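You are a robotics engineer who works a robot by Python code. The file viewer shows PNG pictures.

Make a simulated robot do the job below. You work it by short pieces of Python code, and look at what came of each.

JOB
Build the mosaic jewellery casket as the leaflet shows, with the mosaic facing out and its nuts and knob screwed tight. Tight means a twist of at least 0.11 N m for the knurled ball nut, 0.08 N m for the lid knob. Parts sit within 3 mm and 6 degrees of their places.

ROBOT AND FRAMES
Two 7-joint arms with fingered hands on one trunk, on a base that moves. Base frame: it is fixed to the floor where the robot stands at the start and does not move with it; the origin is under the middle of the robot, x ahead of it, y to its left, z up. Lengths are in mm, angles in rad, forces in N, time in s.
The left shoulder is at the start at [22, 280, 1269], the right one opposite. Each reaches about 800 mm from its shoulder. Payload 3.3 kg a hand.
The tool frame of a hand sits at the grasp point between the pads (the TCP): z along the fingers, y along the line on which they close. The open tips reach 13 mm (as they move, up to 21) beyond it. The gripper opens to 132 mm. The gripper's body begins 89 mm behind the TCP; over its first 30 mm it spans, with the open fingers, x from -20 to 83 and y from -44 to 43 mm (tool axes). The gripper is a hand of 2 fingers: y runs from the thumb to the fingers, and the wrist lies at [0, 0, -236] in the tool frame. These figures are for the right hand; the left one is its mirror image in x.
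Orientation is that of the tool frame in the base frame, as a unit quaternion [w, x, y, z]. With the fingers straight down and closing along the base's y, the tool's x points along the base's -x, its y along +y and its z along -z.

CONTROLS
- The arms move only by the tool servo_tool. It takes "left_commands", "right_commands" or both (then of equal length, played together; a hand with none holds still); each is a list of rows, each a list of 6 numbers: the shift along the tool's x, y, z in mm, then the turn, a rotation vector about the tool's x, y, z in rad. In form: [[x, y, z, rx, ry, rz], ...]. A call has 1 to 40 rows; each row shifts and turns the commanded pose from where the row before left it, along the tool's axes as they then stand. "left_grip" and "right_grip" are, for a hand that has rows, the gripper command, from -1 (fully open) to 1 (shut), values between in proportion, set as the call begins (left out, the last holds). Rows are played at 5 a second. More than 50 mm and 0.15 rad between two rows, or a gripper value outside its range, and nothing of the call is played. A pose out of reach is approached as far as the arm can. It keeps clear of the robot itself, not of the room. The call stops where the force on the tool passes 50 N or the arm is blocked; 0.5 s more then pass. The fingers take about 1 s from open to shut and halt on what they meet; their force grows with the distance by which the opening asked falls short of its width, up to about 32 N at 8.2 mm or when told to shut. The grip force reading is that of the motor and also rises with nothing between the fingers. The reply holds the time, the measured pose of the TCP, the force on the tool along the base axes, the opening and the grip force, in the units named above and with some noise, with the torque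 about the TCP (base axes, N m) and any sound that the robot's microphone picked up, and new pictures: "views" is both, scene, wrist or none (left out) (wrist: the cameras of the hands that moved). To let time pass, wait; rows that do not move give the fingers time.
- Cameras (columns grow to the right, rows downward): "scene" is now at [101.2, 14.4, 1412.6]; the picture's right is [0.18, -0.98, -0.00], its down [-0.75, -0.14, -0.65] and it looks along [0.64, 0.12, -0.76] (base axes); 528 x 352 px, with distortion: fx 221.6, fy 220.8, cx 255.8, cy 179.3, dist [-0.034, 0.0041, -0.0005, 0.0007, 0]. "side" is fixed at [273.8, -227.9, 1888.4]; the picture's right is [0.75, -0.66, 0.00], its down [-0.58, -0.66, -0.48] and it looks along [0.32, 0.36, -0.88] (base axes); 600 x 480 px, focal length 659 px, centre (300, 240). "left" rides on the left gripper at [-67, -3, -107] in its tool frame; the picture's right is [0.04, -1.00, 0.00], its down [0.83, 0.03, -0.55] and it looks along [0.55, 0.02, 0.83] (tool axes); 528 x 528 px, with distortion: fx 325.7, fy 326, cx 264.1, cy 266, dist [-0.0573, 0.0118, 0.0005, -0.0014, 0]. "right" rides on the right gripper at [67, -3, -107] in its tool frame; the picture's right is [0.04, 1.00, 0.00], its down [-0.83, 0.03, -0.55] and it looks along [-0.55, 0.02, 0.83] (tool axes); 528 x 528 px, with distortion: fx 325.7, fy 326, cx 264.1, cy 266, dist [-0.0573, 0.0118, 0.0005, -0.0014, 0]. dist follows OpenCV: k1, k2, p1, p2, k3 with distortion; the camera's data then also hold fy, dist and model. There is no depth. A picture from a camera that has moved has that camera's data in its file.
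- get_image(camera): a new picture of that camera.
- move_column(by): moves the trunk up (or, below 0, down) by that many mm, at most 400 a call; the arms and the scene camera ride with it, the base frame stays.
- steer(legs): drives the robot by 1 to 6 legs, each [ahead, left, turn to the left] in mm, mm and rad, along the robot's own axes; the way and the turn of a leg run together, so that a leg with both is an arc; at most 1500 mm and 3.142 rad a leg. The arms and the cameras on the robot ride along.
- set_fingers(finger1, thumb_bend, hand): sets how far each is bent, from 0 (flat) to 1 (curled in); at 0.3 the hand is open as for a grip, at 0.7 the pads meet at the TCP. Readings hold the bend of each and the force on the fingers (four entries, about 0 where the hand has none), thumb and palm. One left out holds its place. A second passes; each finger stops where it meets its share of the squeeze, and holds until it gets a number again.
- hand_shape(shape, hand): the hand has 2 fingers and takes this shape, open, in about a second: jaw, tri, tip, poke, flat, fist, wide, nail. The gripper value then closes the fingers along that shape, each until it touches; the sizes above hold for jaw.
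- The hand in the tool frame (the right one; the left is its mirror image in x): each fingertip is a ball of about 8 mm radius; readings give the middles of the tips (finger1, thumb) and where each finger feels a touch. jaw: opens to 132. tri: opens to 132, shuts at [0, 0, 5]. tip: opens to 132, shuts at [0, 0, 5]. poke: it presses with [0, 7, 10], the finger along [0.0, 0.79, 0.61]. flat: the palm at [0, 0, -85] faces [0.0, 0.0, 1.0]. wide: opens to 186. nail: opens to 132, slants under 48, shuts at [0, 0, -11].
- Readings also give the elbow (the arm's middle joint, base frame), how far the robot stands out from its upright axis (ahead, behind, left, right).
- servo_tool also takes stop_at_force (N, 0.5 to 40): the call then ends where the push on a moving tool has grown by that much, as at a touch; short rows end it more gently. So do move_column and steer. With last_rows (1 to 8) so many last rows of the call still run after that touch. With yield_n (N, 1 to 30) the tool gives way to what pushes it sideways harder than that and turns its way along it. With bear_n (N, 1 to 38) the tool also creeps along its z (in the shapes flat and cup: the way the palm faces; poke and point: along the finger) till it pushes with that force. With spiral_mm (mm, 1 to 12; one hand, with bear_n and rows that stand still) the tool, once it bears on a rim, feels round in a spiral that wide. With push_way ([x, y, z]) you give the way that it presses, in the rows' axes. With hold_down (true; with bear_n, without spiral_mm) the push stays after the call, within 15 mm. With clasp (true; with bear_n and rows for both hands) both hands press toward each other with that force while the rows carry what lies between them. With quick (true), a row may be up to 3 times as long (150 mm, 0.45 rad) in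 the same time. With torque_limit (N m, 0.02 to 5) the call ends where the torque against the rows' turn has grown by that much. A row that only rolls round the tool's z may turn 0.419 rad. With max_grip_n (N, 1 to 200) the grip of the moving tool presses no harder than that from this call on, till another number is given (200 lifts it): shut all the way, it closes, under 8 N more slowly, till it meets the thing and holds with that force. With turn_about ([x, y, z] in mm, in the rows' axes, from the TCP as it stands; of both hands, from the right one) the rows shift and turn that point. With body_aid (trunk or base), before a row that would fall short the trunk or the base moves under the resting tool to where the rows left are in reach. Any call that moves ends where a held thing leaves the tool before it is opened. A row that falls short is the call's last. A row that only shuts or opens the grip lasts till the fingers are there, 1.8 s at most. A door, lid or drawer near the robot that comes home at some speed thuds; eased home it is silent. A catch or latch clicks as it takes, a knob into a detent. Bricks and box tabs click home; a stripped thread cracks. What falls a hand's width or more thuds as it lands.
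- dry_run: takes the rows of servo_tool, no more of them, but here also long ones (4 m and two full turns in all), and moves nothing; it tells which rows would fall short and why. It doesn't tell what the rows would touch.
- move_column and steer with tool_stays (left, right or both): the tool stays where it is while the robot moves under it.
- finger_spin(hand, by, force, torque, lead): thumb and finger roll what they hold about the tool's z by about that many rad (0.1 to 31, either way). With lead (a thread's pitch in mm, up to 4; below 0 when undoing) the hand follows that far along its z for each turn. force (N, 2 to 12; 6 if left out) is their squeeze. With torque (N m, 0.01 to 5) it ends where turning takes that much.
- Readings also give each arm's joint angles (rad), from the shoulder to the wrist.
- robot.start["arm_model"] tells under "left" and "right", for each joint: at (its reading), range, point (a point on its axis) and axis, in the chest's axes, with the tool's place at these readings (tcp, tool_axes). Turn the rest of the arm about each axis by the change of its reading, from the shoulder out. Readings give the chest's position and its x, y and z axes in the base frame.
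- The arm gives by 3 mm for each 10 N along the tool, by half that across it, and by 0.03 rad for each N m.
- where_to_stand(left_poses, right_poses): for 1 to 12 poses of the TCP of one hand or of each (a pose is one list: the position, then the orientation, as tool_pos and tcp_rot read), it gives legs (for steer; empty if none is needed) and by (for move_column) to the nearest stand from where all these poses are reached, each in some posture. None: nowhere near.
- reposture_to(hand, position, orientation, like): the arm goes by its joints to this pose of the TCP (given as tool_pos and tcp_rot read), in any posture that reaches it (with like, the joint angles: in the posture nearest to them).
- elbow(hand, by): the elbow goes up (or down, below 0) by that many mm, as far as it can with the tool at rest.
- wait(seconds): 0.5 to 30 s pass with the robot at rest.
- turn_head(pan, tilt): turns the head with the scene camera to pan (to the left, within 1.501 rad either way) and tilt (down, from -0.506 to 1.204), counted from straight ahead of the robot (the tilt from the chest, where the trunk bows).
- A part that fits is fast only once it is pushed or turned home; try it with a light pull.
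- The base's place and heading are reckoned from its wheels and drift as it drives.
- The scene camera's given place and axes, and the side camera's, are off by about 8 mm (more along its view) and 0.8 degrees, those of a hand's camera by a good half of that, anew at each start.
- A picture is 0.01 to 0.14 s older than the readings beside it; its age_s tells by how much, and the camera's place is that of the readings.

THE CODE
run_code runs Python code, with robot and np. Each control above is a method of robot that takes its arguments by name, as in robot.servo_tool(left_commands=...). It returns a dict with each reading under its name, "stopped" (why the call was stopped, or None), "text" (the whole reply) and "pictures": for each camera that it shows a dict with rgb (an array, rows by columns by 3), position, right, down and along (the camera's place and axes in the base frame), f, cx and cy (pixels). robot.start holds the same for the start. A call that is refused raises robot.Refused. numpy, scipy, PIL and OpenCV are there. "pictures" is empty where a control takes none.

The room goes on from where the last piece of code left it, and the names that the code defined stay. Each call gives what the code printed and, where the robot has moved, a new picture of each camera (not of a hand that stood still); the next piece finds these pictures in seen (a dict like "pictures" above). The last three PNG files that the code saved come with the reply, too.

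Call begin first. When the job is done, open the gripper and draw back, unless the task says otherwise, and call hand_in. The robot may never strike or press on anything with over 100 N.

Request:
begin()

```text
The code runs in /workdir/runs/start0.
t: 0.0
left_tool_pos: [452.7, 338.6, 1112.6]
left_tcp_rot: [0.0, 0.0, 1.0, 0.001]
left_force: [-0.8, 0.0, -0.2]
left_moment: [0.0, -0.03, -0.02]
left_finger_gap: 131.8
left_grasp_force: 0.1
left_shape: jaw
left_bend: [0.3, 0.3]
left_finger forces: [0.0, 0.0, 0.0, 0.0, 0.0, 0.1]
left_fingertips: [[0.7, 73.4, 5.3], [0.2, -74.4, 5.0]]
left_joint angles: [2.297, 0.469, -2.367, 1.382, -1.283, 0.688, -2.384]
left_elbow: [237.7, 393.8, 1429.1]
right_tool_pos: [342.4, -434.7, 1107.8]
right_tcp_rot: [0.0, 0.0, 1.0, 0.0]
right_force: [0.1, -0.2, -0.1]
right_moment: [-0.01, 0.0, -0.01]
right_finger_gap: 132.1
right_grasp_force: 0.0
right_shape: jaw
right_bend: [0.3, 0.3]
right_finger forces: [0.0, 0.0, 0.0, 0.0, 0.1, 0.0]
right_fingertips: [[0.6, 74.1, 4.8], [0.3, -74.5, 5.2]]
right_joint angles: [-0.407, 2.332, 0.401, 1.885, -1.192, 0.599, 0.749]
right_elbow: [132.6, -484.6, 1449.0]
trunk travel left (down, up): [-550.0, 211.0]
robot x, y, heading: [0.7, -2.7, 0.001]
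stands out: [543.0, 280.0, 470.0, 560.0]
chest position: [7.0, 0.3, 1267.4]
chest axes: [[0.9999, 0.0, -0.0141], [0.0, 1.0, 0.0006], [0.0141, -0.0006, 0.9999]]
head pan, tilt: [0.18, 0.864]
at 0 s; pictures: scene, right, left, side
```

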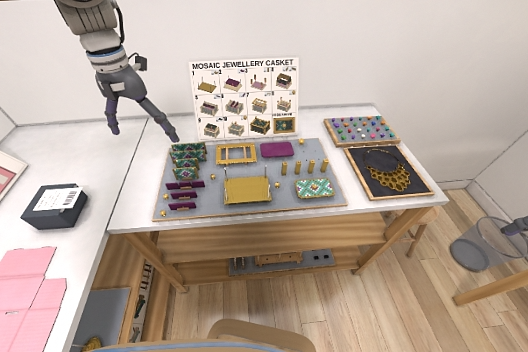

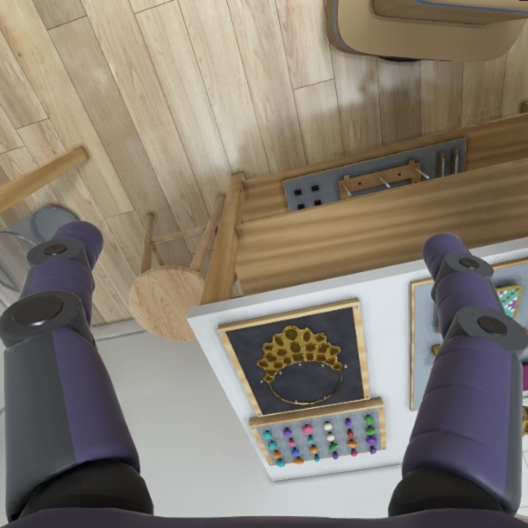

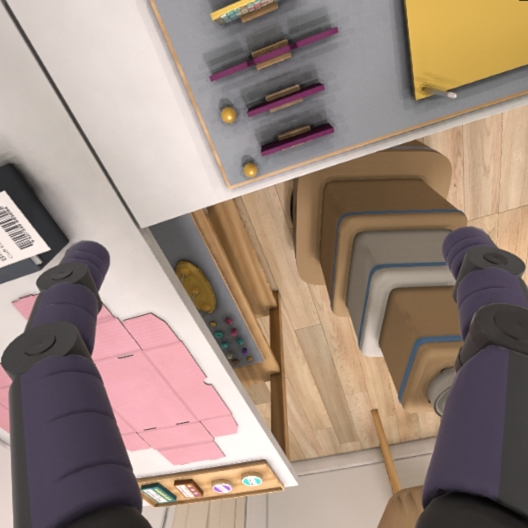

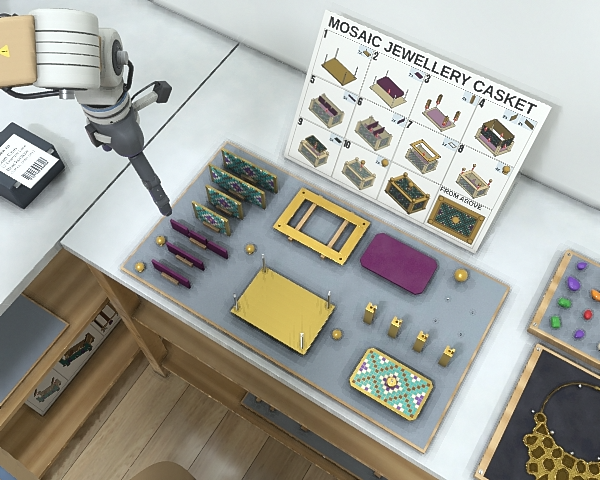

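```python
import numpy as np, cv2, time
from PIL import Image
print(robot.start.keys())
for k,v in robot.start['pictures'].items():
    print(k,{a:(b if a!='rgb' else b.shape) for a,b in v.items()})
print(robot.start['arm_model'])
def save(img,name,s=1,box=None):
    im=Image.fromarray(img)
    if box: im=im.crop(box)
    if s!=1: im=im.resize((int(im.width*s),int(im.height*s)),Image.BICUBIC)
    im.save(name)
P=robot.start['pictures']
save(P['side']['rgb'],'a.png',4,(270,0,580,260))
save(P['side']['rgb'],'b.png',3,(110,130,520,460))
save(P['scene']['rgb'],'c.png',5,(140,50,380,230))
```

```text
dict_keys(['stopped', 'text', 't', 'left_tool_pos', 'left_tcp_rot', 'left_force', 'left_moment', 'left_finger_gap', 'left_grasp_force', 'left_shape', 'left_bend', 'left_finger forces', 'left_fingertips', 'left_joint angles', 'left_elbow', 'right_tool_pos', 'right_tcp_rot', 'right_force', 'right_moment', 'right_finger_gap', 'right_grasp_force', 'right_shape', 'right_bend', 'right_finger forces', 'right_fingertips', 'right_joint angles', 'right_elbow', 'trunk travel left (down, up)', 'robot x, y, heading', 'stands out', 'chest position', 'chest axes', 'head pan, tilt', 'pictures', 'arm_model'])
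scene {'position': array([ 101.2,   14.4, 1412.6]), 'right': array([ 0.1795, -0.9838, -0.0012]), 'down': array([-0.7505, -0.1361, -0.6467]), 'along': array([ 0.636 ,  0.1169, -0.7628]), 'f': 221.6, 'cx': 255.8, 'cy': 179.3, 'fy': 220.8, 'dist': array([-0.034 ,  0.0041, -0.0005,  0.0007,  0.    ]), 'model': 'radial', 'age_s': 0.021, 'rgb': (352, 528, 3)}
right {'position': array([ 273.6, -437.8, 1215.4]), 'right': array([-4.080e-02,  9.992e-01, -4.000e-04]), 'down': array([0.8326, 0.0342, 0.5528]), 'along': array([ 0.5523,  0.0222, -0.8334]), 'f': 325.7, 'cx': 264.1, 'cy': 266.0, 'fy': 326.0, 'dist': array([-0.0573,  0.0118,  0.0005, -0.0014,  0.    ]), 'model': 'radial', 'age_s': 0.024, 'rgb': (528, 528, 3)}
left {'position': array([ 517.5,  334.6, 1219. ]), 'right': array([-0.0415, -0.9992, -0.0018]), 'down': array([-0.8323,  0.0336,  0.5533]), 'along': array([-0.5528,  0.0245, -0.8329]), 'f': 325.7, 'cx': 264.1, 'cy': 266.0, 'fy': 326.0, 'dist': array([-0.0573,  0.0118,  0.0005, -0.0014,  0.    ]), 'model': 'radial', 'age_s': 0.025, 'rgb': (528, 528, 3)}
side {'position': array([ 273.8, -227.9, 1888.4]), 'right': array([ 0.7505, -0.6608,  0.    ]), 'down': array([-0.5791, -0.6577, -0.4817]), 'along': array([ 0.3183,  0.3615, -0.8763]), 'f': 659.4, 'cx': 300.0, 'cy': 240.0, 'age_s': 0.065, 'rgb': (480, 600, 3)}
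{'left': {'at': [2.29616, 0.46984, -2.36736, 1.38282, -1.28264, 0.68766, -2.38412], 'range': [[-1.15192, 2.96706], [-0.40143, 2.56563], [-2.56563, 2.56563], [0.03491, 2.51327], [-1.46608, 1.46608], [-2.00713, 2.00713], [-3.00197, 3.00197]], 'point': [[15.5, 214.9, 0.8], [15.5, 280.9, 0.8], [73.6, 320.5, 52.6], [229.3, 395.2, 164.5], [407.3, 306.6, 142.0], [439.0, 339.2, 87.9], [440.0, 339.2, 32.9]], 'axis': [[0.0, -1.0, 0.0006], [-0.666, 0.0004, 0.7459], [-0.6651, -0.4531, -0.5936], [0.2242, 0.6371, -0.7375], [-0.5202, -0.5617, -0.6434], [-0.7264, 0.6871, -0.0125], [-0.0168, 0.0004, 0.9999]], 'slides': [False, False, False, False, False, False, False], 'tcp': [443.0, 339.1, -148.5], 'tool_axes': [[-0.9999, 0.0002, -0.0168], [0.0002, 1.0, -0.0004], [0.0168, -0.0004, -0.9999]]}, 'right': {'at': [-0.40649, 2.33193, 0.40212, 1.88461, -1.19276, 0.59847, 0.7484], 'range': [[-1.15192, 2.96706], [-0.40143, 2.56563], [-2.56563, 2.56563], [0.03491, 2.51327], [-1.46608, 1.46608], [-2.00713, 2.00713], [-3.00197, 3.00197]], 'point': [[15.5, -213.5, 1.0], [15.5, -279.5, 1.1], [39.1, -342.7, 56.5], [121.4, -482.6, 183.1], [300.9, -404.7, 141.6], [329.0, -433.9, 83.6], [329.9, -433.9, 28.6]], 'axis': [[0.0, -1.0, 0.0006], [-0.9199, 0.0002, 0.3921], [0.2704, -0.7237, 0.6349], [-0.0987, 0.6352, 0.766], [0.5529, -0.605, 0.5729], [0.7325, 0.6806, 0.0118], [0.0166, -0.0006, -0.9999]], 'slides': [False, False, False, False, False, False, False], 'tcp': [332.9, -434.0, -152.7], 'tool_axes': [[-0.9999, -0.0002, -0.0166], [-0.0002, 1.0, -0.0006], [0.0166, -0.0006, -0.9999]]}}
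at 0 s; pictures: a.png, b.png, c.png
```

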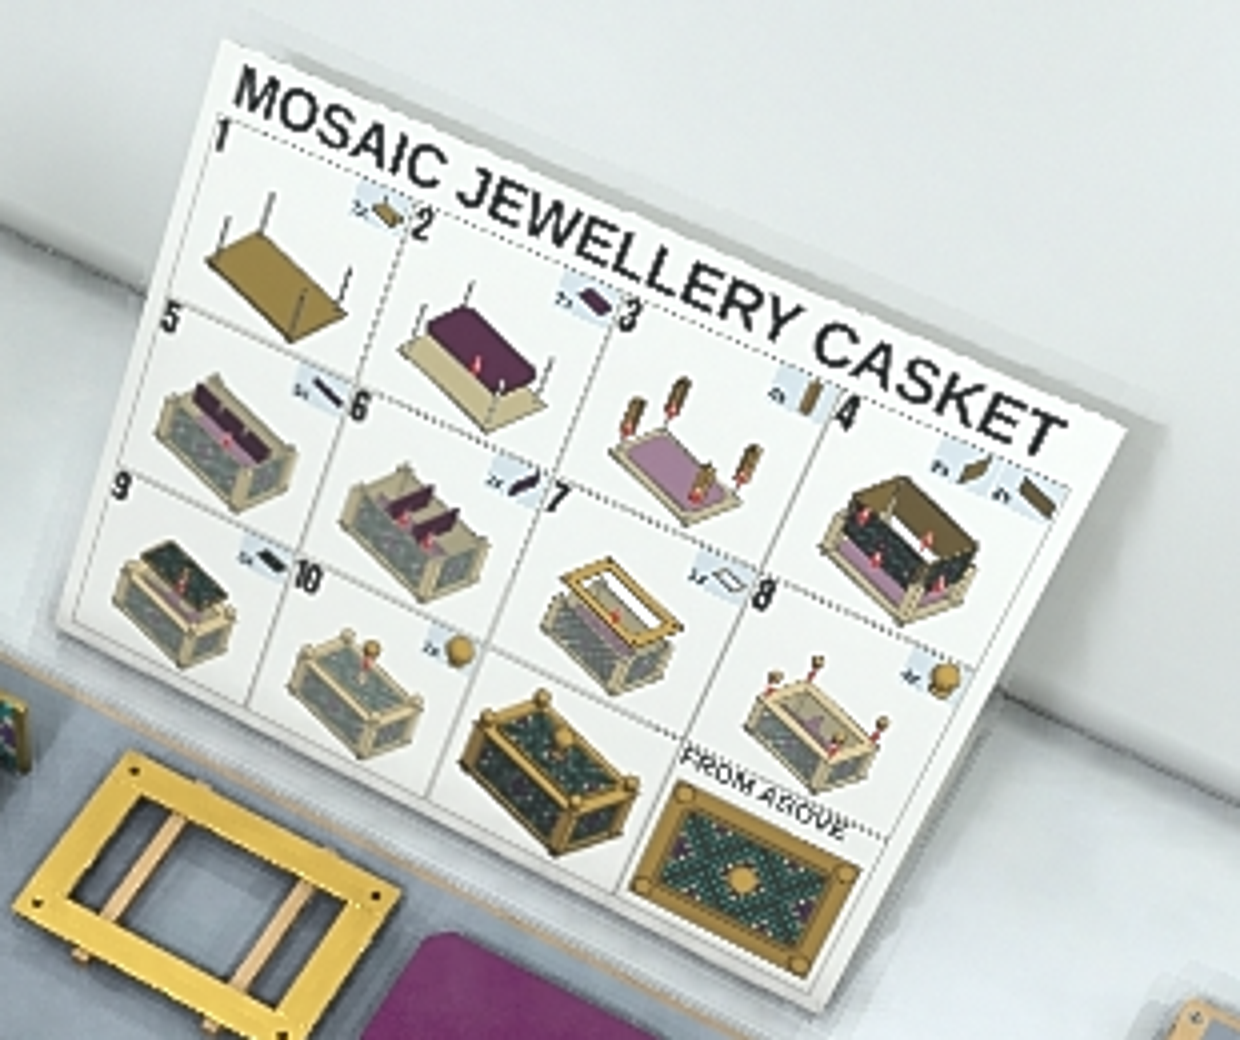

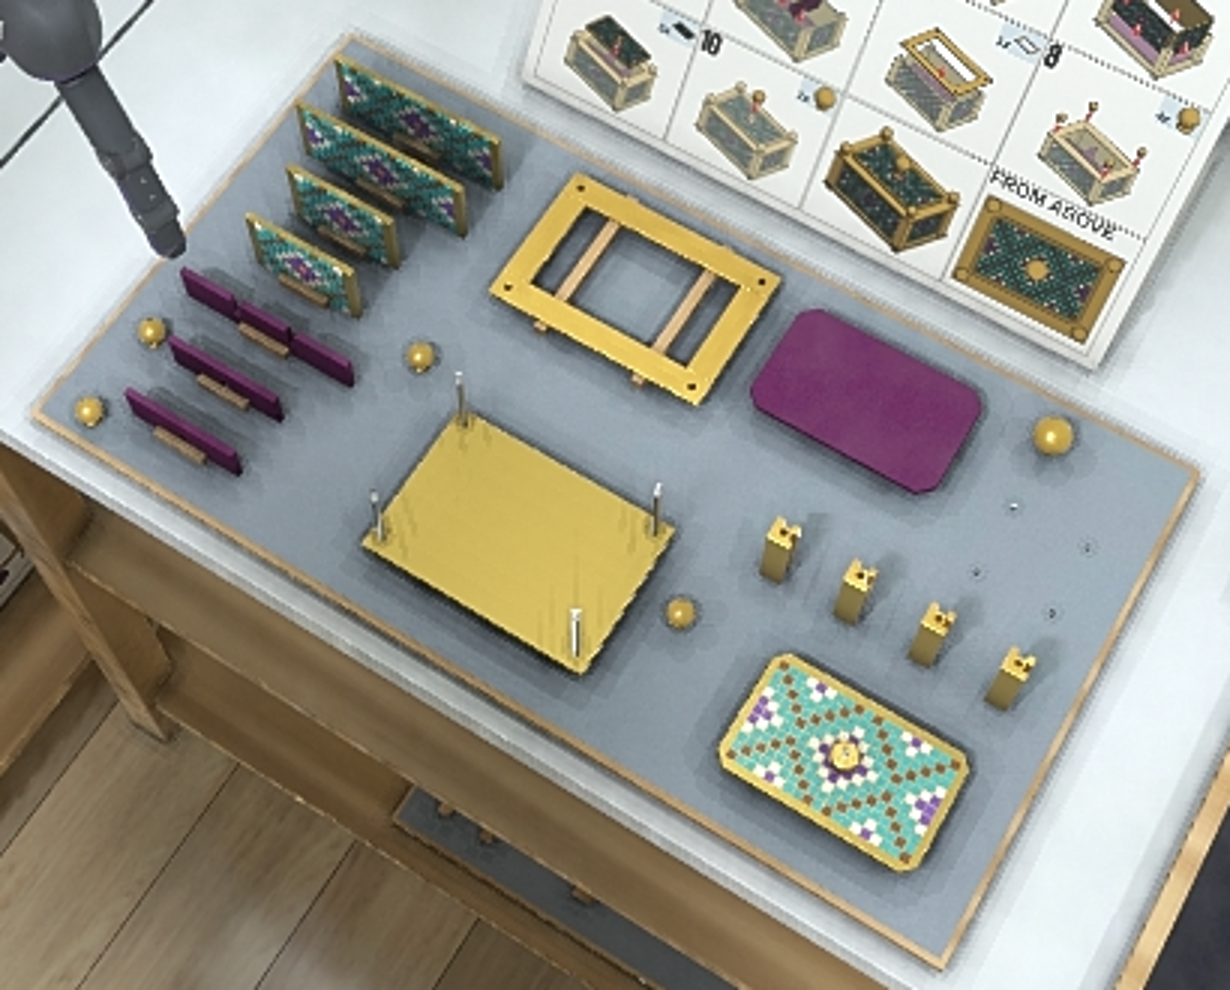

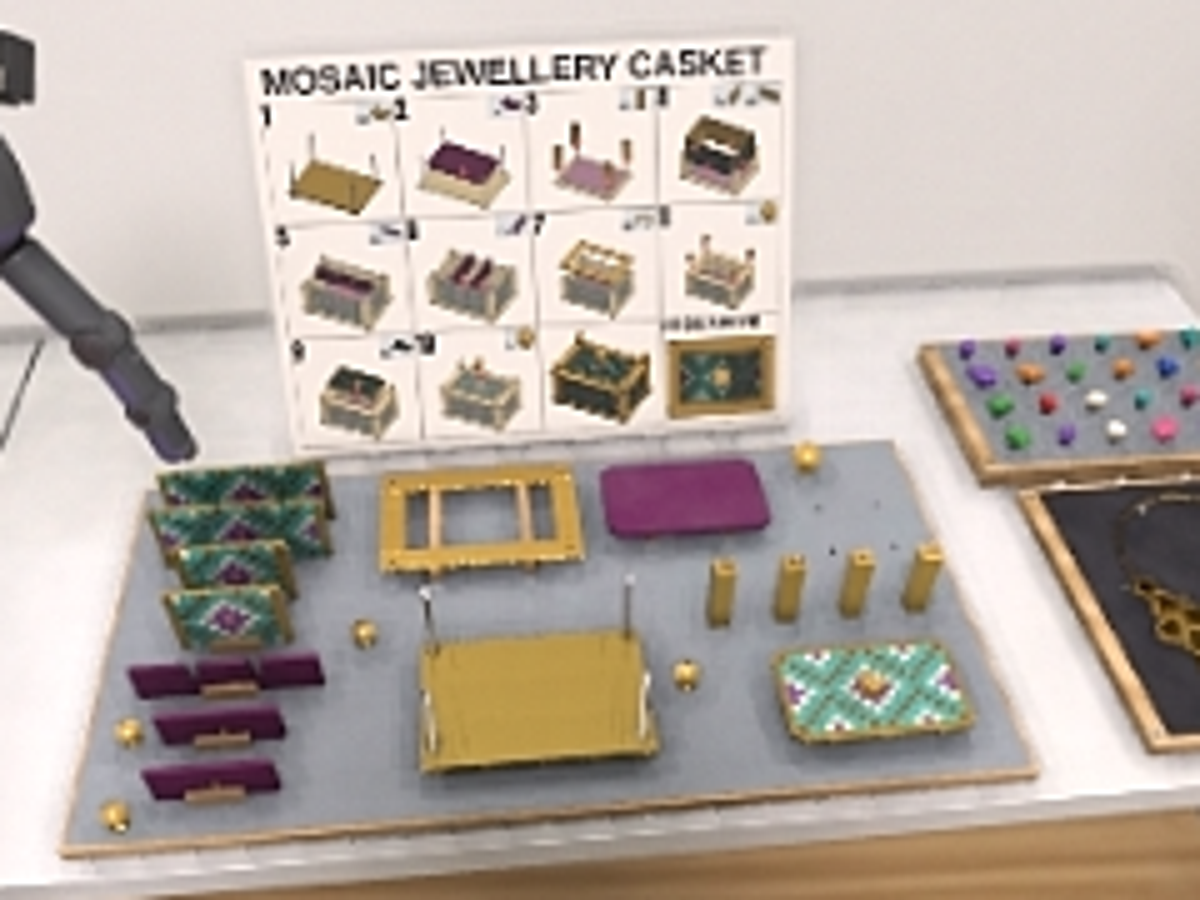

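```python
from scipy.spatial.transform import Rotation as Rot
def camR(c): 
    M=np.array([c['right'],c['down'],c['along']],float).T
    u,s,vt=np.linalg.svd(M); return u@vt
def camK(c): return np.array([[c['f'],0,c['cx']],[0,c.get('fy',c['f']),c['cy']],[0,0,1.]])
def camD(c): return np.array(c.get('dist',np.zeros(5)),float)
def ray(c,uv):
    p=cv2.undistortPoints(np.array(uv,float).reshape(1,1,2),camK(c),camD(c)).ravel()
    d=camR(c)@np.array([p[0],p[1],1.]); return np.array(c['position'],float),d/np.linalg.norm(d)
def proj(c,X):
    X=np.atleast_2d(np.array(X,float)); Xc=(X-c['position'])@camR(c)
    uv,_=cv2.projectPoints(Xc,np.zeros(3),np.zeros(3),camK(c),camD(c)); return uv.reshape(-1,2)
def onz(c,uv,z):
    o,d=ray(c,uv); return o+d*(z-o[2])/d[2]
def tri(obs):
    A=np.zeros((3,3));b=np.zeros(3);rs=[]
    for c,uv in obs:
        o,d=ray(c,uv);M=np.eye(3)-np.outer(d,d);A+=M;b+=M@o;rs.append((o,M))
    X=np.linalg.solve(A,b); return X,[round(float(np.linalg.norm(M@(X-o))),2) for o,M in rs]
np.set_printoptions(precision=2,suppress=True,linewidth=150)
S0=P['side'];C0=P['scene']
def b(u,v): return (110+u/3,130+v/3)
def c(u,v): return (140+u/5,50+v/5)
for n,s,k in [('matFL',b(32,416),c(62,855)),('matFR',b(942,968),c(1040,776)),('matBR',b(1198,470),c(892,440)),('knob',b(1053,436),c(806,457)),('nut1',b(90,410),c(116,815)),('nut2',b(151,331),c(129,731)),('nut3',b(420,355),c(364,632)),('nut4',b(680,612),c(686,673)),('lidc',b(845,755),c(871,682)),('baseFL',b(361,543),c(420,770)),('baseFR',b(584,673),c(659,752)),('rodBL',b(459,374),c(425,592)),('rodBR',b(658,485),c(629,578)),('post1',b(783,532),c(724,565)),('post4',b(1018,660),c(929,549)),('leafTL',(270+222/4,40/4),c(246,60)),('leafTR',(270+1128/4,430/4),c(795,38)),('leafBL',(270+57/4,628/4),c(300,456)),('leafBR',(270+820/4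,1010/4),c(788,426))]:
    print(n,*tri([(S0,s),(C0,k)]))
```

```text
matFL [381.16 392.93 805.04] [1.63, 1.63]
matFR [ 555.96 -206.12  805.41] [6.05, 6.05]
matBR [ 880.08 -108.61  812.16] [5.63, 5.63]
knob [825.7  -37.53 826.21] [4.08, 4.08]
nut1 [408.7  365.93 816.7 ] [1.15, 1.15]
nut2 [466.96 381.98 823.78] [1.05, 1.05]
nut3 [580.87 258.67 821.21] [1.1, 1.1]
nut4 [586.3   30.83 820.2 ] [2.54, 2.54]
lidc [594.06 -92.28 829.5 ] [3.59, 3.59]
baseFL [478.08 188.8  814.67] [0.34, 0.34]
baseFR [522.26  41.01 813.74] [3.12, 3.12]
rodBL [571.74 205.17 883.19] [1.9, 1.9]
rodBR [609.15  77.02 883.45] [3.57, 3.57]
post1 [647.29  15.47 868.21] [2.78, 2.78]
post4 [ 688.44 -122.82  869.68] [4.24, 4.24]
leafTL [ 902.87  416.11 1076.44] [3.3, 3.3]
leafTR [1025.04   18.58 1073.52] [5.47, 5.47]
leafBL [764.79 374.97 814.57] [2.47, 2.47]
leafBR [889.8  -20.86 806.62] [5.43, 5.43]
at 0 s; pictures: none, as the robot has not moved
```

```python
r=robot.turn_head(pan=0.28,tilt=1.204)
C1=r['pictures']['scene']
save(C1['rgb'],'a.png',2.5)
save(P['left']['rgb'],'b.png',2)
save(P['right']['rgb'],'c.png',2)
def q2R(q): return Rot.from_quat([q[1],q[2],q[3],q[0]]).as_matrix()
def R2q(R):
    q=Rot.from_matrix(R).as_quat(); return [float(q[3]),float(q[0]),float(q[1]),float(q[2])]
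def Rz(a): return Rot.from_rotvec([0,0,a]).as_matrix()
RD=np.diag([-1.,1,-1])
def down(yaw): return Rz(yaw)@RD
th=0.284
def pose(p,R): return [float(x) for x in p]+R2q(R)
print(robot.where_to_stand(right_poses=[pose([825,-37,826],down(th)),pose([545,130,900],down(th)),pose([594,-92,830],down(th))],left_poses=[pose([545,130,900],down(th+np.pi)),pose([410,366,820],down(th+np.pi)),pose([690,400,860],down(th+np.pi))])['text'])
```

```text
legs: None
by: None
at 1 s; pictures: scene, side, a.png, b.png, c.png
```

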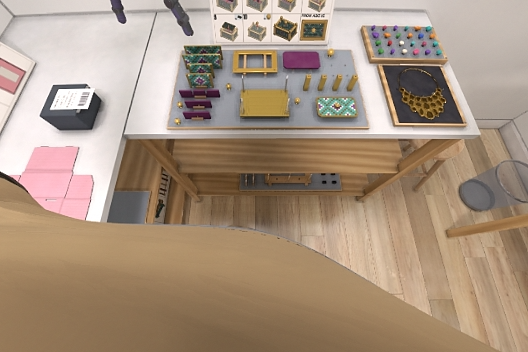

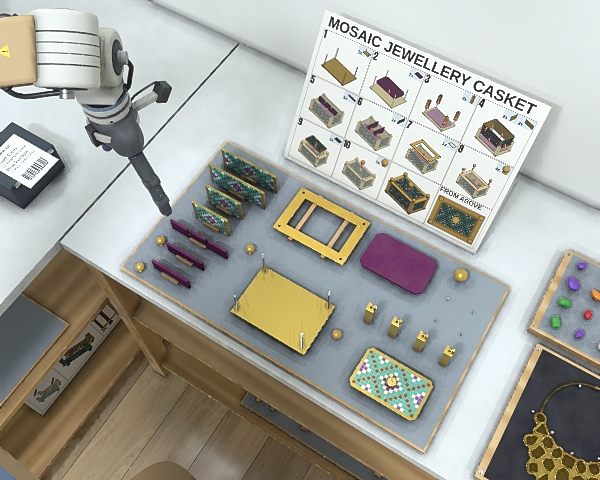

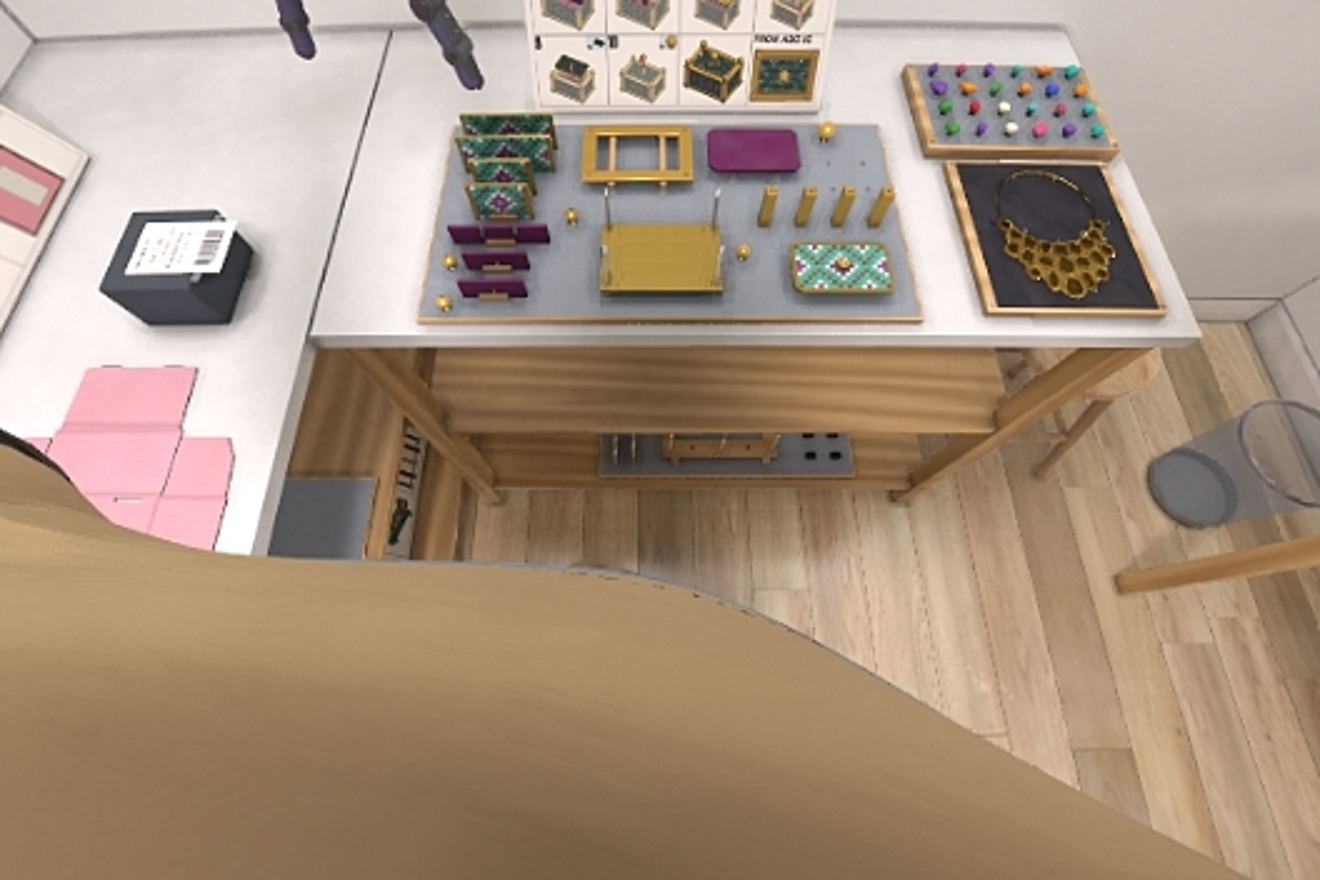

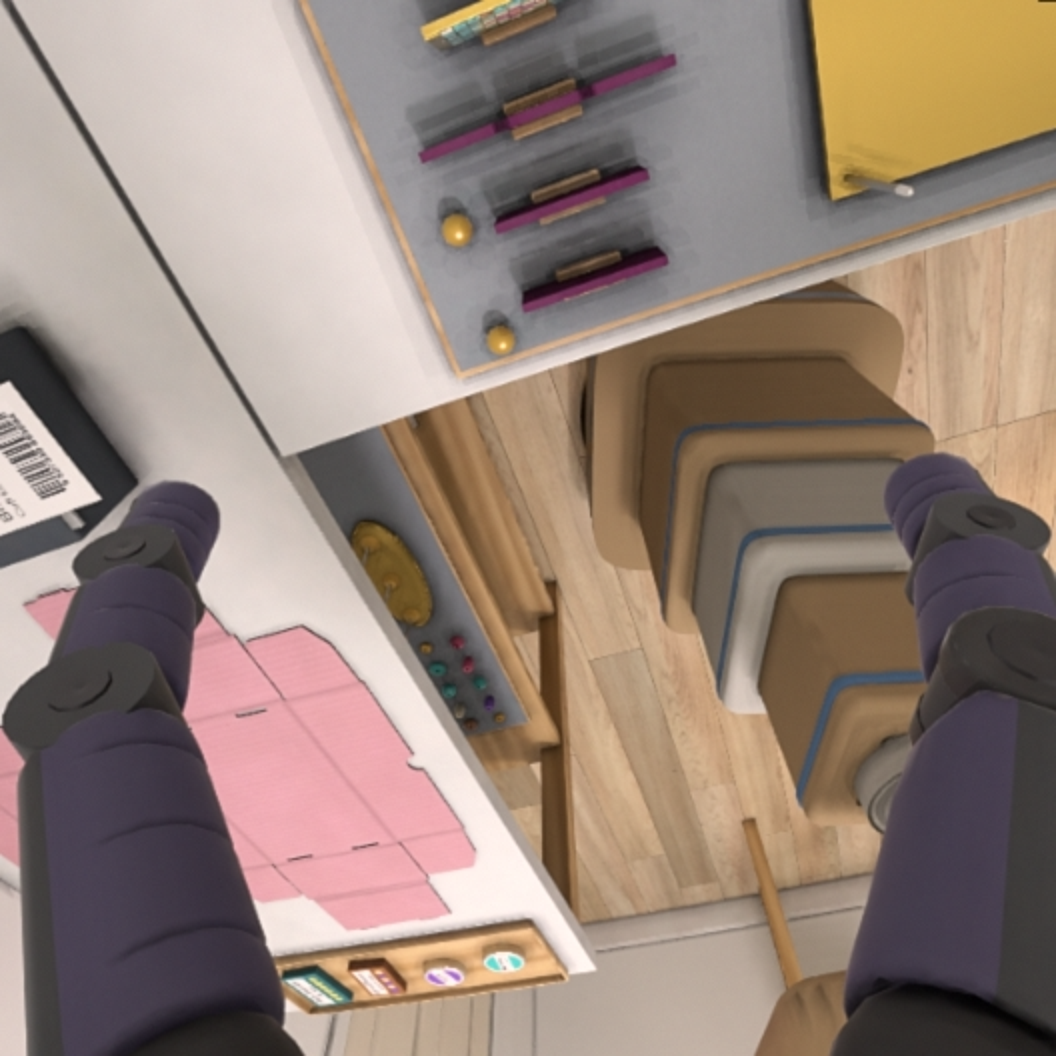

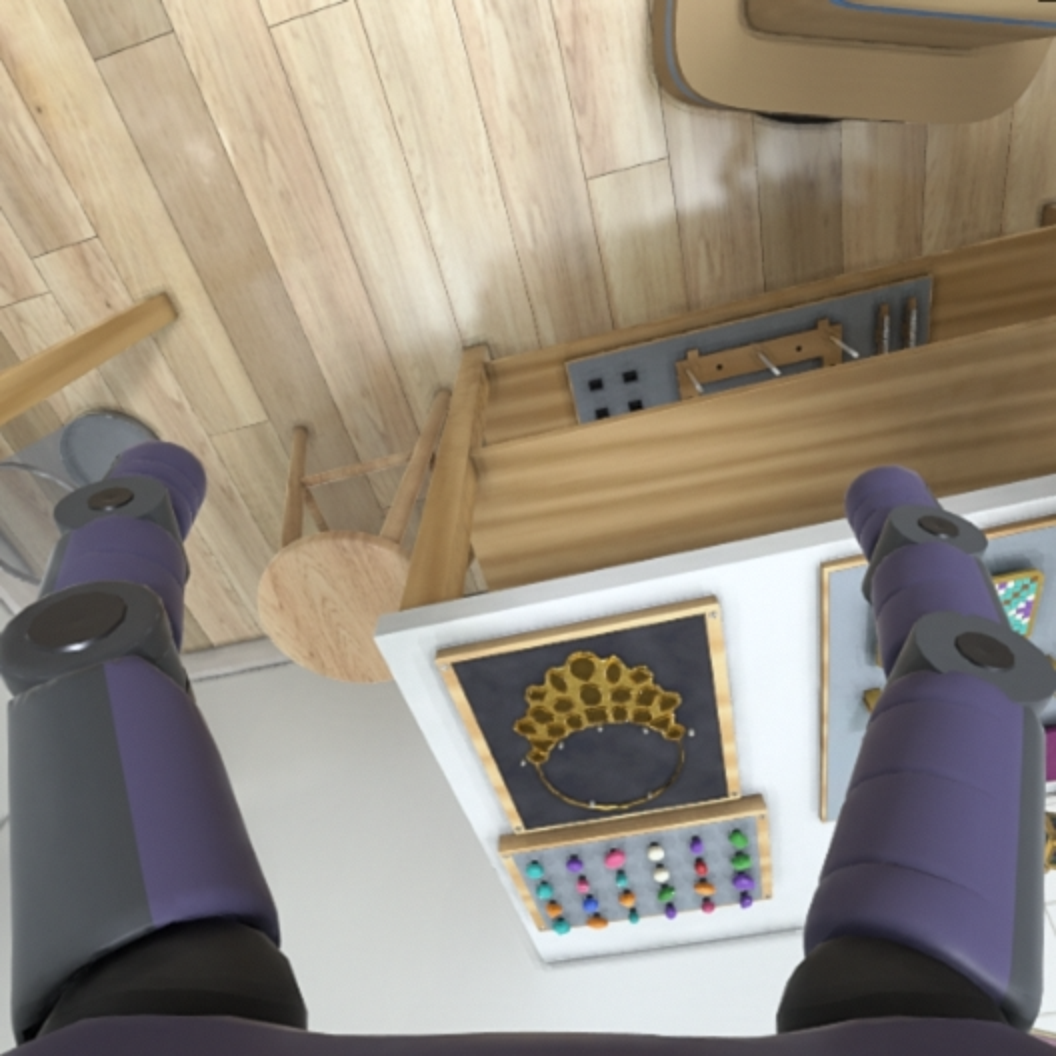

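```python
def toT(p): return Rz(-th)@np.array(p,float)
def frT(p): return Rz(th)@np.array(p,float)
for n,uv,z in [('tabFL',(312/2.5,338/2.5),800),('tabFR',(1201/2.5,338/2.5),800),('legL',(497/2.5,503/2.5),0),('legR',(900/2.5,505/2.5),0),('tab2',(252/2.5,552/2.5),800),('otherleg',(1122/2.5,585/2.5),0),('matFL',(418/2.5,321/2.5),806),('matFR',(921/2.5,320/2.5),806)]:
    print(n,toT(onz(C1,uv,z)))
for z in (150,250,350):
    print(z,onz(P['right'],(850/2,121/2),z),onz(P['right'],(672/2,20/2),z),onz(C0,(260,321),z),onz(P['left'],(750/2,300/2),z),onz(P['left'],(595/2,450/2),z))
AM=robot.start['arm_model']
def fk(h,q):
    m=AM[h];R=np.eye(3);t=np.zeros(3);pts=[];axs=[]
    for i in range(7):
        a=np.array(m['axis'][i]);a=a/np.linalg.norm(a);p=np.array(m['point'][i])
        pts.append(R@p+t);axs.append(R@a)
        Ri=Rot.from_rotvec(a*(q[i]-m['at'][i])).as_matrix()
        t=t+R@(p-Ri@p);R=R@Ri
    return R@np.array(m['tcp'])+t,R@np.array(m['tool_axes']).T,np.array(pts),np.array(axs)
for h in ('left','right'):
    p,R,pts,_=fk(h,AM[h]['at']);print(p,np.linalg.norm(np.diff(pts,axis=0),axis=1))
    q=np.array(AM[h]['at']);q[3]=0.035;p,R,pts,_=fk(h,q);print(np.linalg.norm(pts[5]-pts[1]))
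for pl in ([[825,-37,826]],[[545,130,900]],[[825,-37,826],[545,130,900]]):
    print(robot.where_to_stand(right_poses=[pose(p,down(th)) for p in pl])['text'])
```

```text
tabFL [455.08 403.88 800.  ]
tabFR [ 451.88 -722.06  800.  ]
legL [462.55 364.4    0.  ]
legR [ 451.51 -682.62    0.  ]
tab2 [185.74 413.5  800.  ]
otherleg [  238.5  -1212.99     0.  ]
matFL [474.39 269.69 806.  ]
matFR [ 472.87 -358.54  806.  ]
150 [261.62  19.39 150.  ] [ 160.76 -251.72  150.  ] [261.8  24.7 150. ] [241.94 -10.21 150.  ] [-17.87 236.98 150.  ]
250 [262.74 -23.52 250.  ] [ 171.35 -269.19  250.  ] [249.08  23.89 250.  ] [267.72  22.04 250.  ] [ 32.21 246.12 250.  ]
350 [263.87 -66.43 350.  ] [ 181.94 -286.65  350.  ] [236.36  23.07 350.  ] [293.5  54.3 350. ] [ 82.29 255.25 350.  ]
[ 443.   339.1 -148.5] [ 66.    87.33 205.78 200.1   70.67  55.01]
514.675769050259
[ 332.9 -434.  -152.7] [ 66.    87.29 205.85 200.03  70.75  55.01]
520.420272842252
legs: [[150.0, 0.0, 0.0], [0.0, 0.0, 1.047]]
by: -100.0
legs: [[75.0, 75.0, 0.0], [0.0, 0.0, 0.524]]
by: 0.0
legs: [[150.0, 0.0, 0.0], [0.0, 0.0, 1.047]]
by: -100.0
at 1 s; pictures: scene, side
```

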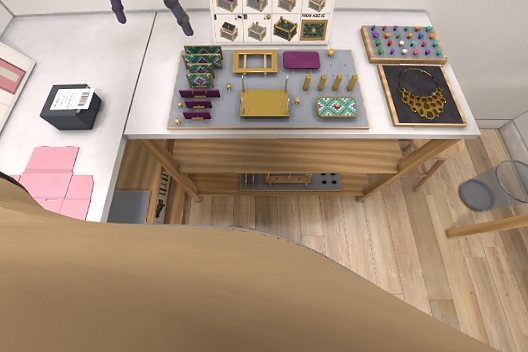

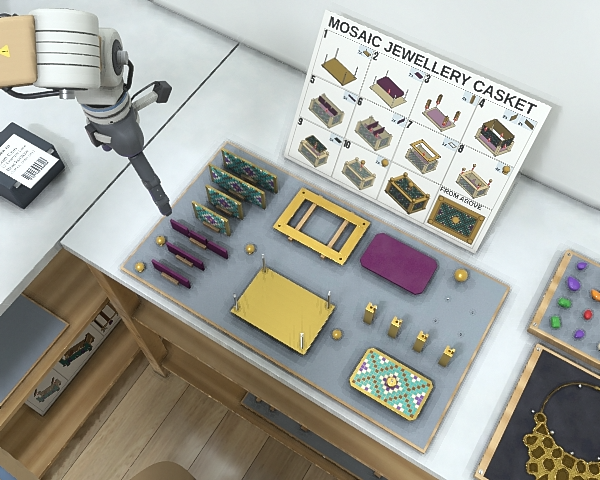

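```python
ST={}
def upd(r):
    ST.update({k:v for k,v in r.items() if k!='pictures'}); return r
def rd():
    return upd(robot.wait(seconds=0.5))
def cur(h,r=None):
    r=r or ST; return np.array(r[h+'_tool_pos'],float),q2R(r[h+'_tcp_rot'])
L=[]
for i in range(8):
    r=rd(); L.append(list(r['right_tool_pos'])+list(r['right_tcp_rot'])+list(r['right_force']))
np.set_printoptions(precision=4)
print(np.array(L)); print(r['text'])
g=robot.get_image(camera='right'); print(g.keys()); print(g['text'])
np.set_printoptions(precision=2)
for z in (150,220):
    print(z,[onz(P['right'],(u/2,v/2),z)[:2].round() for u,v in [(653,10),(660,60),(685,97),(730,112),(850,121),(970,121),(1015,103),(1045,60)]])
    print(z,[onz(P['left'],(u/2,v/2),z)[:2].round() for u,v in [(640,568),(605,555),(593,510),(593,400),(830,283),(880,305),(903,350)]])
```

```text
[[ 342.7   -434.5   1107.3      0.       0.       1.       0.001   -0.7     -0.3     -0.3  ]
 [ 342.7   -434.5   1107.3      0.       0.       1.       0.001   -0.2     -0.4     -0.4  ]
 [ 342.7   -434.5   1107.3      0.       0.       1.       0.001   -0.1     -0.1     -0.7  ]
 [ 342.7   -434.5   1107.3      0.       0.       1.       0.001   -0.7     -0.3     -0.2  ]
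 [ 342.7   -434.5   1107.3      0.       0.       1.       0.001   -0.3      0.3      0.5  ]
 [ 342.7   -434.5   1107.3      0.       0.       1.       0.001    0.1      0.6      0.6  ]
 [ 342.7   -434.5   1107.3      0.       0.       1.       0.001   -0.2      0.1     -0.1  ]
 [ 342.7   -434.5   1107.3      0.       0.       1.       0.001    0.5      0.6      0.7  ]]
t: 5.3
left_tool_pos: [452.6, 338.8, 1112.5]
left_tcp_rot: [-0.001, 0.0, 1.0, 0.002]
left_force: [0.6, 0.0, -0.4]
left_mean force: [-0.09, 0.25, -0.39]
left_moment: [0.01, 0.05, 0.01]
left_finger_gap: 131.8
left_grasp_force: 0.0
left_shape: jaw
left_bend: [0.3, 0.3]
left_finger forces: [0.1, 0.0, 0.0, 0.1, 0.0, 0.0]
left_fingertips: [[0.7, 73.4, 5.3], [0.2, -74.4, 5.0]]
left_joint angles: [2.295, 0.469, -2.368, 1.382, -1.283, 0.689, -2.386]
left_elbow: [237.7, 393.8, 1429.1]
right_tool_pos: [342.7, -434.5, 1107.3]
right_tcp_rot: [0.0, 0.0, 1.0, 0.001]
right_force: [0.5, 0.6, 0.7]
right_mean force: [0.15, -0.22, 0.06]
right_moment: [-0.01, 0.04, -0.06]
right_finger_gap: 132.1
right_grasp_force: 0.1
right_shape: jaw
right_bend: [0.3, 0.3]
right_finger forces: [0.0, 0.1, 0.1, 0.0, 0.0, 0.0]
right_fingertips: [[0.6, 74.1, 4.8], [0.3, -74.5, 5.2]]
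right_joint angles: [-0.408, 2.334, 0.403, 1.883, -1.192, 0.599, 0.749]
right_elbow: [132.6, -484.6, 1449.0]
trunk travel left (down, up): [-550.0, 211.0]
robot x, y, heading: [0.7, -2.7, 0.001]
stands out: [543.0, 280.0, 470.0, 560.0]
chest position: [7.0, 0.3, 1267.4]
chest axes: [[0.9999, 0.0, -0.0141], [0.0, 1.0, 0.0005], [0.0141, -0.0005, 0.9999]]
head pan, tilt: [0.279, 1.199]
dict_keys(['stopped', 'text', 'taken', 'pictures'])
taken
150 [array([ 151., -278.]), array([ 206., -262.]), array([ 247., -221.]), array([ 262., -155.]), array([262.,  19.]), array([249., 194.]), array([223., 251.]), array([170., 272.])]
150 [array([-290.,  141.]), array([-254.,  213.]), array([-146.,  239.]), array([ 79., 242.]), array([ 266., -136.]), array([ 229., -226.]), array([ 152., -285.])]
220 [array([ 159., -289.]), array([ 211., -273.]), array([ 249., -235.]), array([ 262., -173.]), array([262., -11.]), array([251., 153.]), array([226., 206.]), array([177., 226.])]
220 [array([-237.,  153.]), array([-203.,  221.]), array([-103.,  245.]), array([108., 248.]), array([ 282., -105.]), array([ 248., -190.]), array([ 176., -244.])]
at 5 s; pictures: scene, side
```

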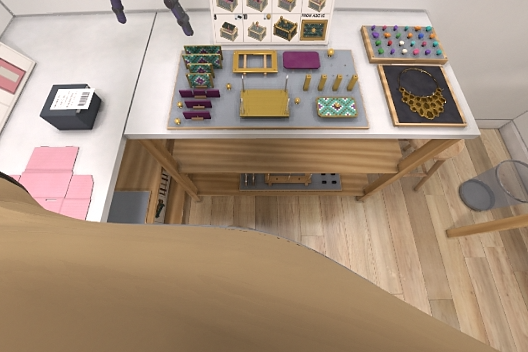

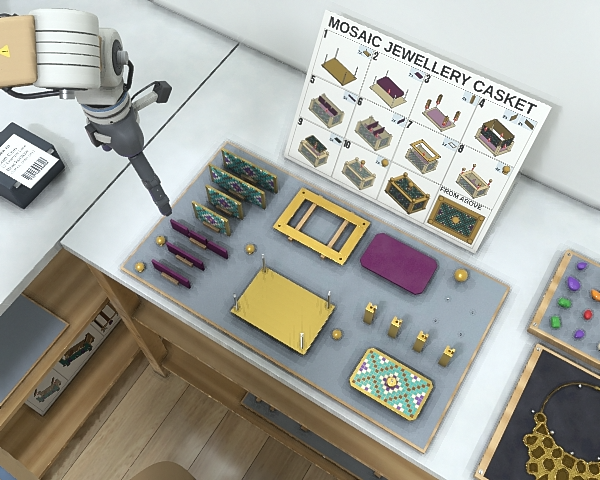

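```python
def ik(h,p,R,q0,n=80,center=0.0):
    q=np.array(q0,float);rg=np.array(AM[h]['range'])
    for i in range(n):
        pp,RR,pts,axs=fk(h,q)
        e=np.r_[(p-pp)/200,Rot.from_matrix(R@RR.T).as_rotvec()]
        J=np.vstack([np.cross(axs,pp-pts).T/200,axs.T])
        Jp=J.T@np.linalg.inv(J@J.T+0.003*np.eye(6))
        dq=Jp@e
        if center and i<n-15:
            x=(q-rg.mean(1))/(rg[:,1]-rg[:,0])*2
            dq+=(np.eye(7)-Jp@J)@(-center*x**5)
        dq*=min(1,0.4/ (np.abs(dq).max()+1e-9))
        q=np.clip(q+dq,rg[:,0]+0.02,rg[:,1]-0.02)
        if not center and np.linalg.norm(e)<1e-3: break
    pp,RR,pts,axs=fk(h,q)
    err=np.linalg.norm(p-pp)+200*np.linalg.norm(Rot.from_matrix(R@RR.T).as_rotvec())
    return q,err,pts
def tryT(h,stand,pT,RT,q0=None):
    u,v,a,cz=stand
    Rc=Rz(a);pc=np.array([u,v,cz])+Rc@[7,0,0]
    q,err,pts=ik(h,Rc.T@(np.array(pT,float)-pc),Rc.T@RT,q0 if q0 is not None else AM[h]['at'],center=0.3)
    rg=np.array(AM[h]['range']);mar=np.minimum(q-rg[:,0],rg[:,1]-q)
    return q,err,mar[:6].min(),Rc@pts[3]+pc
parts={'knob':(782,-267,826),'pad':(750,-140,825),'frame':(748,20,825),'post1':(626,-166,860),'post4':(626,-311,860),'lid':(544,-255,825),'nut4':(572,-135,820),'rodFR':(522,-95,900),'rodBR':(607,-95,950),'rodBL':(607,38,950),'rodBL0':(607,38,860),'rodFL':(522,38,950),'nut3':(630,86,820),'nut1':(495,237,820),'pan1':(778,195,860),'pan4':(650,195,860),'div3':(510,170,830)}
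for h,st in [('right',(100,0,np.radians(45),1200)),('right',(100,0,np.radians(60),1200)),('right',(150,-28,0,1200)),('left',(150,-28,0,1200)),('left',(100,-50,np.radians(-45),1200))]:
    print(h,st)
    for n,p in parts.items():
        q,err,m,el=tryT(h,st,p,down(0) if h=='right' else down(np.pi))
        print('   ',n,round(err),round(m,2),q,el.round())
```

```text
right (100, 0, np.float64(0.7853981633974483), 1200)
    knob 0 0.08 [-1.07  2.1  -0.09  1.15 -0.43  0.64  1.08] [ 592. -260. 1247.]
    pad 0 0.06 [-1.1   2.27  0.14  1.39 -0.55  0.46  1.33] [ 598. -209. 1264.]
    frame 123 0.02 [-1.13  2.55  0.3   1.16 -0.52  0.61  1.63] [ 589. -127. 1282.]
    post1 0 0.45 [-0.52  1.99 -0.04  2.06 -0.89  0.07  1.41] [ 561. -311. 1290.]
    post4 0 0.55 [ 0.28  2.01 -1.04  1.96 -0.76  0.15  0.94] [ 496. -386. 1303.]
    lid 0 0.21 [ 0.19  1.93 -1.03  2.3  -0.71 -0.2   1.2 ] [ 511. -381. 1283.]
    nut4 0 0.29 [-0.86  2.09  0.13  2.21 -0.73 -0.14  1.63] [ 583. -267. 1276.]
    rodFR 0 0.02 [-0.66  2.23  0.31  2.49 -0.89 -0.02  2.02] [ 568. -244. 1332.]
    rodBR 0 0.34 [-0.47  2.21  0.24  2.17 -1.    0.29  1.7 ] [ 550. -270. 1348.]
    rodBL 0 0.06 [-0.89  2.51  0.68  1.87 -1.    0.39  1.89] [ 569. -150. 1340.]
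    rodBL0 0 0.03 [-1.12  2.54  0.62  1.81 -0.83  0.21  1.89] [ 586. -124. 1290.]
    rodFL 0 0.03 [-0.88  2.54  0.82  2.18 -1.    0.29  2.23] [ 563. -142. 1348.]
    nut3 123 0.02 [-1.13  2.55  0.61  1.54 -0.74  0.29  1.86] [ 586. -121. 1287.]
    nut1 329 0.02 [-1.13  2.55  0.93  1.56 -0.89  0.2   2.23] [ 583. -117. 1294.]
    pan1 363 0.02 [-1.13  2.55  0.13  0.68 -0.12  0.99  2.11] [ 591. -131. 1280.]
    pan4 254 0.02 [-1.13  2.55  0.7   1.15 -0.84  0.54  1.82] [ 586. -119. 1289.]
    div3 228 0.02 [-1.13  2.55  0.9   1.71 -0.9   0.16  2.2 ] [ 583. -117. 1294.]
right (100, 0, np.float64(1.0471975511965976), 1200)
    knob 0 0.74 [ 0.18  1.83 -1.18  1.28 -0.64  0.49  0.82] [ 604. -263. 1251.]
    pad 0 0.62 [-0.13  1.81 -0.59  1.59 -0.84  0.23  1.09] [ 617. -237. 1252.]
    frame 0 0.12 [-1.03  2.21  0.14  1.5  -0.61  0.37  1.57] [ 637.  -93. 1268.]
    post1 0 0.28 [ 0.43  2.08 -1.2   2.23 -0.75 -0.01  1.3 ] [ 565. -288. 1313.]
    post4 0 0.31 [ 0.43  2.25 -1.75  2.   -0.3   0.2   0.87] [ 528. -305. 1346.]
    lid 0 0.18 [-0.04  2.12 -1.68  2.34  0.13 -0.21  0.96] [ 582. -251. 1328.]
    nut4 0 0.14 [ 0.16  1.93 -1.06  2.37 -0.67 -0.28  1.48] [ 597. -260. 1282.]
    rodFR 141 0.02 [ 0.11  2.15 -0.63  2.49 -0.85 -0.14  1.93] [ 575. -242. 1348.]
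    rodBR 0 0.11 [ 0.31  2.18 -0.61  2.4  -0.99  0.23  1.66] [ 555. -266. 1355.]
    rodBL 0 0.31 [-0.46  2.2   0.25  2.2  -1.01  0.28  1.99] [ 605. -146. 1348.]
    rodBL0 0 0.33 [-0.82  2.19  0.27  2.13 -0.82  0.04  1.96] [ 628. -109. 1301.]
    rodFL 9 0.02 [-0.53  2.29  0.45  2.49 -0.96  0.2   2.39] [ 598. -119. 1361.]
    nut3 0 0.07 [-1.09  2.34  0.36  1.86 -0.68  0.11  1.95] [ 627.  -49. 1277.]
    nut1 174 0.02 [-1.13  2.55  0.79  1.73 -0.84  0.15  2.37] [ 599.   11. 1291.]
    pan1 154 0.02 [-1.13  2.55  0.1   0.87 -0.31  0.9   1.95] [ 608.   -0. 1280.]
    pan4 39 0.02 [-1.13  2.55  0.55  1.45 -0.79  0.42  1.94] [ 602.    8. 1286.]
    div3 74 0.02 [-1.13  2.55  0.7   1.95 -0.82  0.05  2.38] [ 600.   10. 1289.]
right (150, -28, 0, 1200)
    knob 448 0.02 [-1.13  2.55  0.32  0.81 -0.31  0.82  1.33] [ 406. -464. 1282.]
    pad 487 0.02 [-1.13  2.55  0.66  1.01 -0.66  0.58  1.32] [ 409. -456. 1288.]
    frame 634 0.02 [-1.13  2.55  0.86  1.1  -0.76  0.43  1.53] [ 409. -453. 1293.]
    post1 295 0.02 [-1.13  2.55  0.95  1.43 -0.96  0.32  1.31] [ 409. -452. 1295.]
    post4 155 0.02 [-1.13  2.55  0.74  1.37 -0.89  0.41  1.02] [ 409. -455. 1290.]
    lid 158 0.02 [-1.13  2.55  0.8   1.77 -0.85  0.13  1.34] [ 409. -454. 1291.]
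    nut4 317 0.02 [-1.13  2.55  0.95  1.66 -0.9   0.15  1.51] [ 409. -452. 1295.]
    rodFR 277 0.02 [-1.13  2.55  1.19  1.82 -1.12  0.2   1.71] [ 408. -449. 1301.]
    rodBR 316 0.02 [-1.13  2.55  1.19  1.45 -1.21  0.39  1.42] [ 408. -449. 1301.]
    rodBL 483 0.02 [-1.13  2.55  1.23  1.43 -1.14  0.37  1.68] [ 408. -449. 1302.]
    rodBL0 519 0.02 [-1.13  2.55  1.12  1.5  -0.98  0.23  1.73] [ 409. -450. 1299.]
    rodFL 434 0.02 [-1.13  2.55  1.33  1.71 -1.18  0.29  1.91] [ 407. -448. 1305.]
    nut3 615 0.02 [-1.13  2.55  1.07  1.45 -0.91  0.18  1.78] [ 409. -450. 1298.]
    nut1 763 0.02 [-1.13  2.55  1.25  1.81 -0.99 -0.06  2.36] [ 408. -449. 1303.]
    pan1 833 0.02 [-1.13  2.55  0.97  1.07 -0.8   0.4   1.78] [ 409. -452. 1295.]
    pan4 740 0.02 [-1.13  2.55  1.15  1.38 -0.94  0.22  1.91] [ 408. -450. 1300.]
    div3 669 0.02 [-1.13  2.55  1.22  1.78 -0.99  0.01  2.2 ] [ 408. -449. 1302.]
left (150, -28, 0, 1200)
    knob 545 0.02 [ 1.5  -0.38 -2.55  0.05  0.03  1.31 -2.98] [ 435.  130. 1161.]
    pad 472 0.03 [ 1.66 -0.29 -2.53  0.45  0.04  1.26 -2.98] [ 448.  155. 1203.]
    frame 506 0.02 [ 1.49 -0.38 -2.55  0.05  0.09  1.67 -2.98] [ 434.  130. 1158.]
    post1 396 0.02 [ 1.68 -0.32 -2.55  0.45  0.07  1.31 -2.98] [ 445.  146. 1208.]
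    post4 537 0.02 [ 1.51 -0.38 -2.55  0.05  0.04  1.35 -2.98] [ 435.  130. 1163.]
    lid 449 0.02 [ 1.6  -0.36 -2.55  0.45  0.07  1.19 -2.98] [ 440.  135. 1185.]
    nut4 411 0.02 [ 1.44 -0.38 -2.55  0.05  0.13  1.53 -2.98] [ 432.  130. 1143.]
    rodFR 382 0.02 [ 2.25 -0.38 -2.55  1.02  0.86  1.03 -2.98] [ 393.  130. 1349.]
    rodBR 306 0.02 [ 1.82 -0.36 -2.55  0.45  0.19  1.5  -2.98] [ 436.  135. 1246.]
    rodBL 461 0.02 [ 2.47 -0.38 -2.55  1.31  1.11  1.09 -2.98] [ 354.  130. 1394.]
    rodBL0 530 0.02 [ 2.31 -0.38 -2.55  1.25  1.07  1.05 -2.98] [ 384.  130. 1362.]
    rodFL 371 0.02 [ 2.66 -0.38 -2.55  1.65  0.77  0.9  -2.98] [ 314.  130. 1425.]
    nut3 459 0.02 [ 1.48 -0.34 -2.55  0.14  0.25  1.67 -2.98] [ 439.  141. 1155.]
    nut1 507 0.02 [ 2.3  -0.27 -2.55  2.06  0.05  0.46 -2.98] [ 393.  159. 1368.]
    pan1 551 0.02 [ 1.69 -0.03 -2.55  0.45  0.1   1.6  -2.98] [ 464.  227. 1214.]
    pan4 405 0.02 [ 1.52 -0.03 -2.55  0.15  0.61  1.67 -2.98] [ 462.  229. 1163.]
    div3 486 0.02 [ 2.38 -0.38 -2.55  1.93  0.28  0.61 -2.98] [ 371.  130. 1377.]
left (100, -50, np.float64(-0.7853981633974483), 1200)
    knob 450 0.02 [ 1.63  0.17 -2.55  0.45  0.06  1.39 -2.98] [ 544.  -49. 1196.]
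    pad 422 0.02 [ 1.54  0.28 -2.55  0.36  0.26  1.53 -2.98] [ 562.  -21. 1169.]
    frame 659 0.02 [ 2.2   0.45 -2.55  1.18  0.11  1.38 -2.98] [ 557.   48. 1341.]
    post1 446 0.02 [ 2.32 -0.05 -2.55  1.74  0.03  0.77 -2.98] [ 455.  -49. 1382.]
    post4 357 0.02 [ 1.51 -0.18 -2.55  0.05  0.21  1.64 -2.98] [ 466. -115. 1162.]
    lid 400 0.02 [ 2.15 -0.27 -2.55  1.51  0.14  0.76 -2.98] [ 420. -106. 1332.]
    nut4 401 0.02 [ 2.19  0.01 -2.55  1.84 -0.12  0.53 -2.98] [ 482.  -53. 1352.]
    rodFR 264 0.02 [ 2.31  0.32 -2.55  2.11 -0.52  0.3  -2.98] [ 527.   29. 1373.]
    rodBR 372 0.02 [ 2.54  0.22 -2.55  1.95 -0.3   0.72 -2.98] [ 476.   38. 1425.]
    rodBL 326 0.02 [ 2.5   1.08 -2.55  2.16 -1.25  0.25 -2.98] [ 568.  232. 1308.]
    rodBL0 424 0.02 [ 2.27  1.01 -2.55  1.97 -0.91  0.25 -2.98] [ 585.  199. 1291.]
    rodFL 255 0.02 [ 2.17  1.17 -2.    2.49 -1.45  0.25 -2.98] [ 582.  230. 1270.]
    nut3 580 0.02 [ 2.31  0.88 -2.55  1.73 -0.75  0.65 -2.98] [ 581.  170. 1317.]
    nut1 448 0.09 [ 1.29  2.04 -1.89  2.43 -1.08 -0.34 -2.98] [ 432.  400. 1221.]
    pan1 220 0.02 [ 1.02  0.93 -2.55  0.05  1.45  1.69 -2.98] [ 577.  187. 1084.]
    pan4 466 0.07 [ 1.41  1.68 -1.58  1.88 -1.4  -0.04 -2.98] [ 518.  343. 1201.]
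    div3 367 0.02 [ 1.38  1.75 -1.82  2.49 -1.27 -0.33 -2.98] [ 502.  357. 1199.]
at 5 s; pictures: none, as the robot has not moved
```

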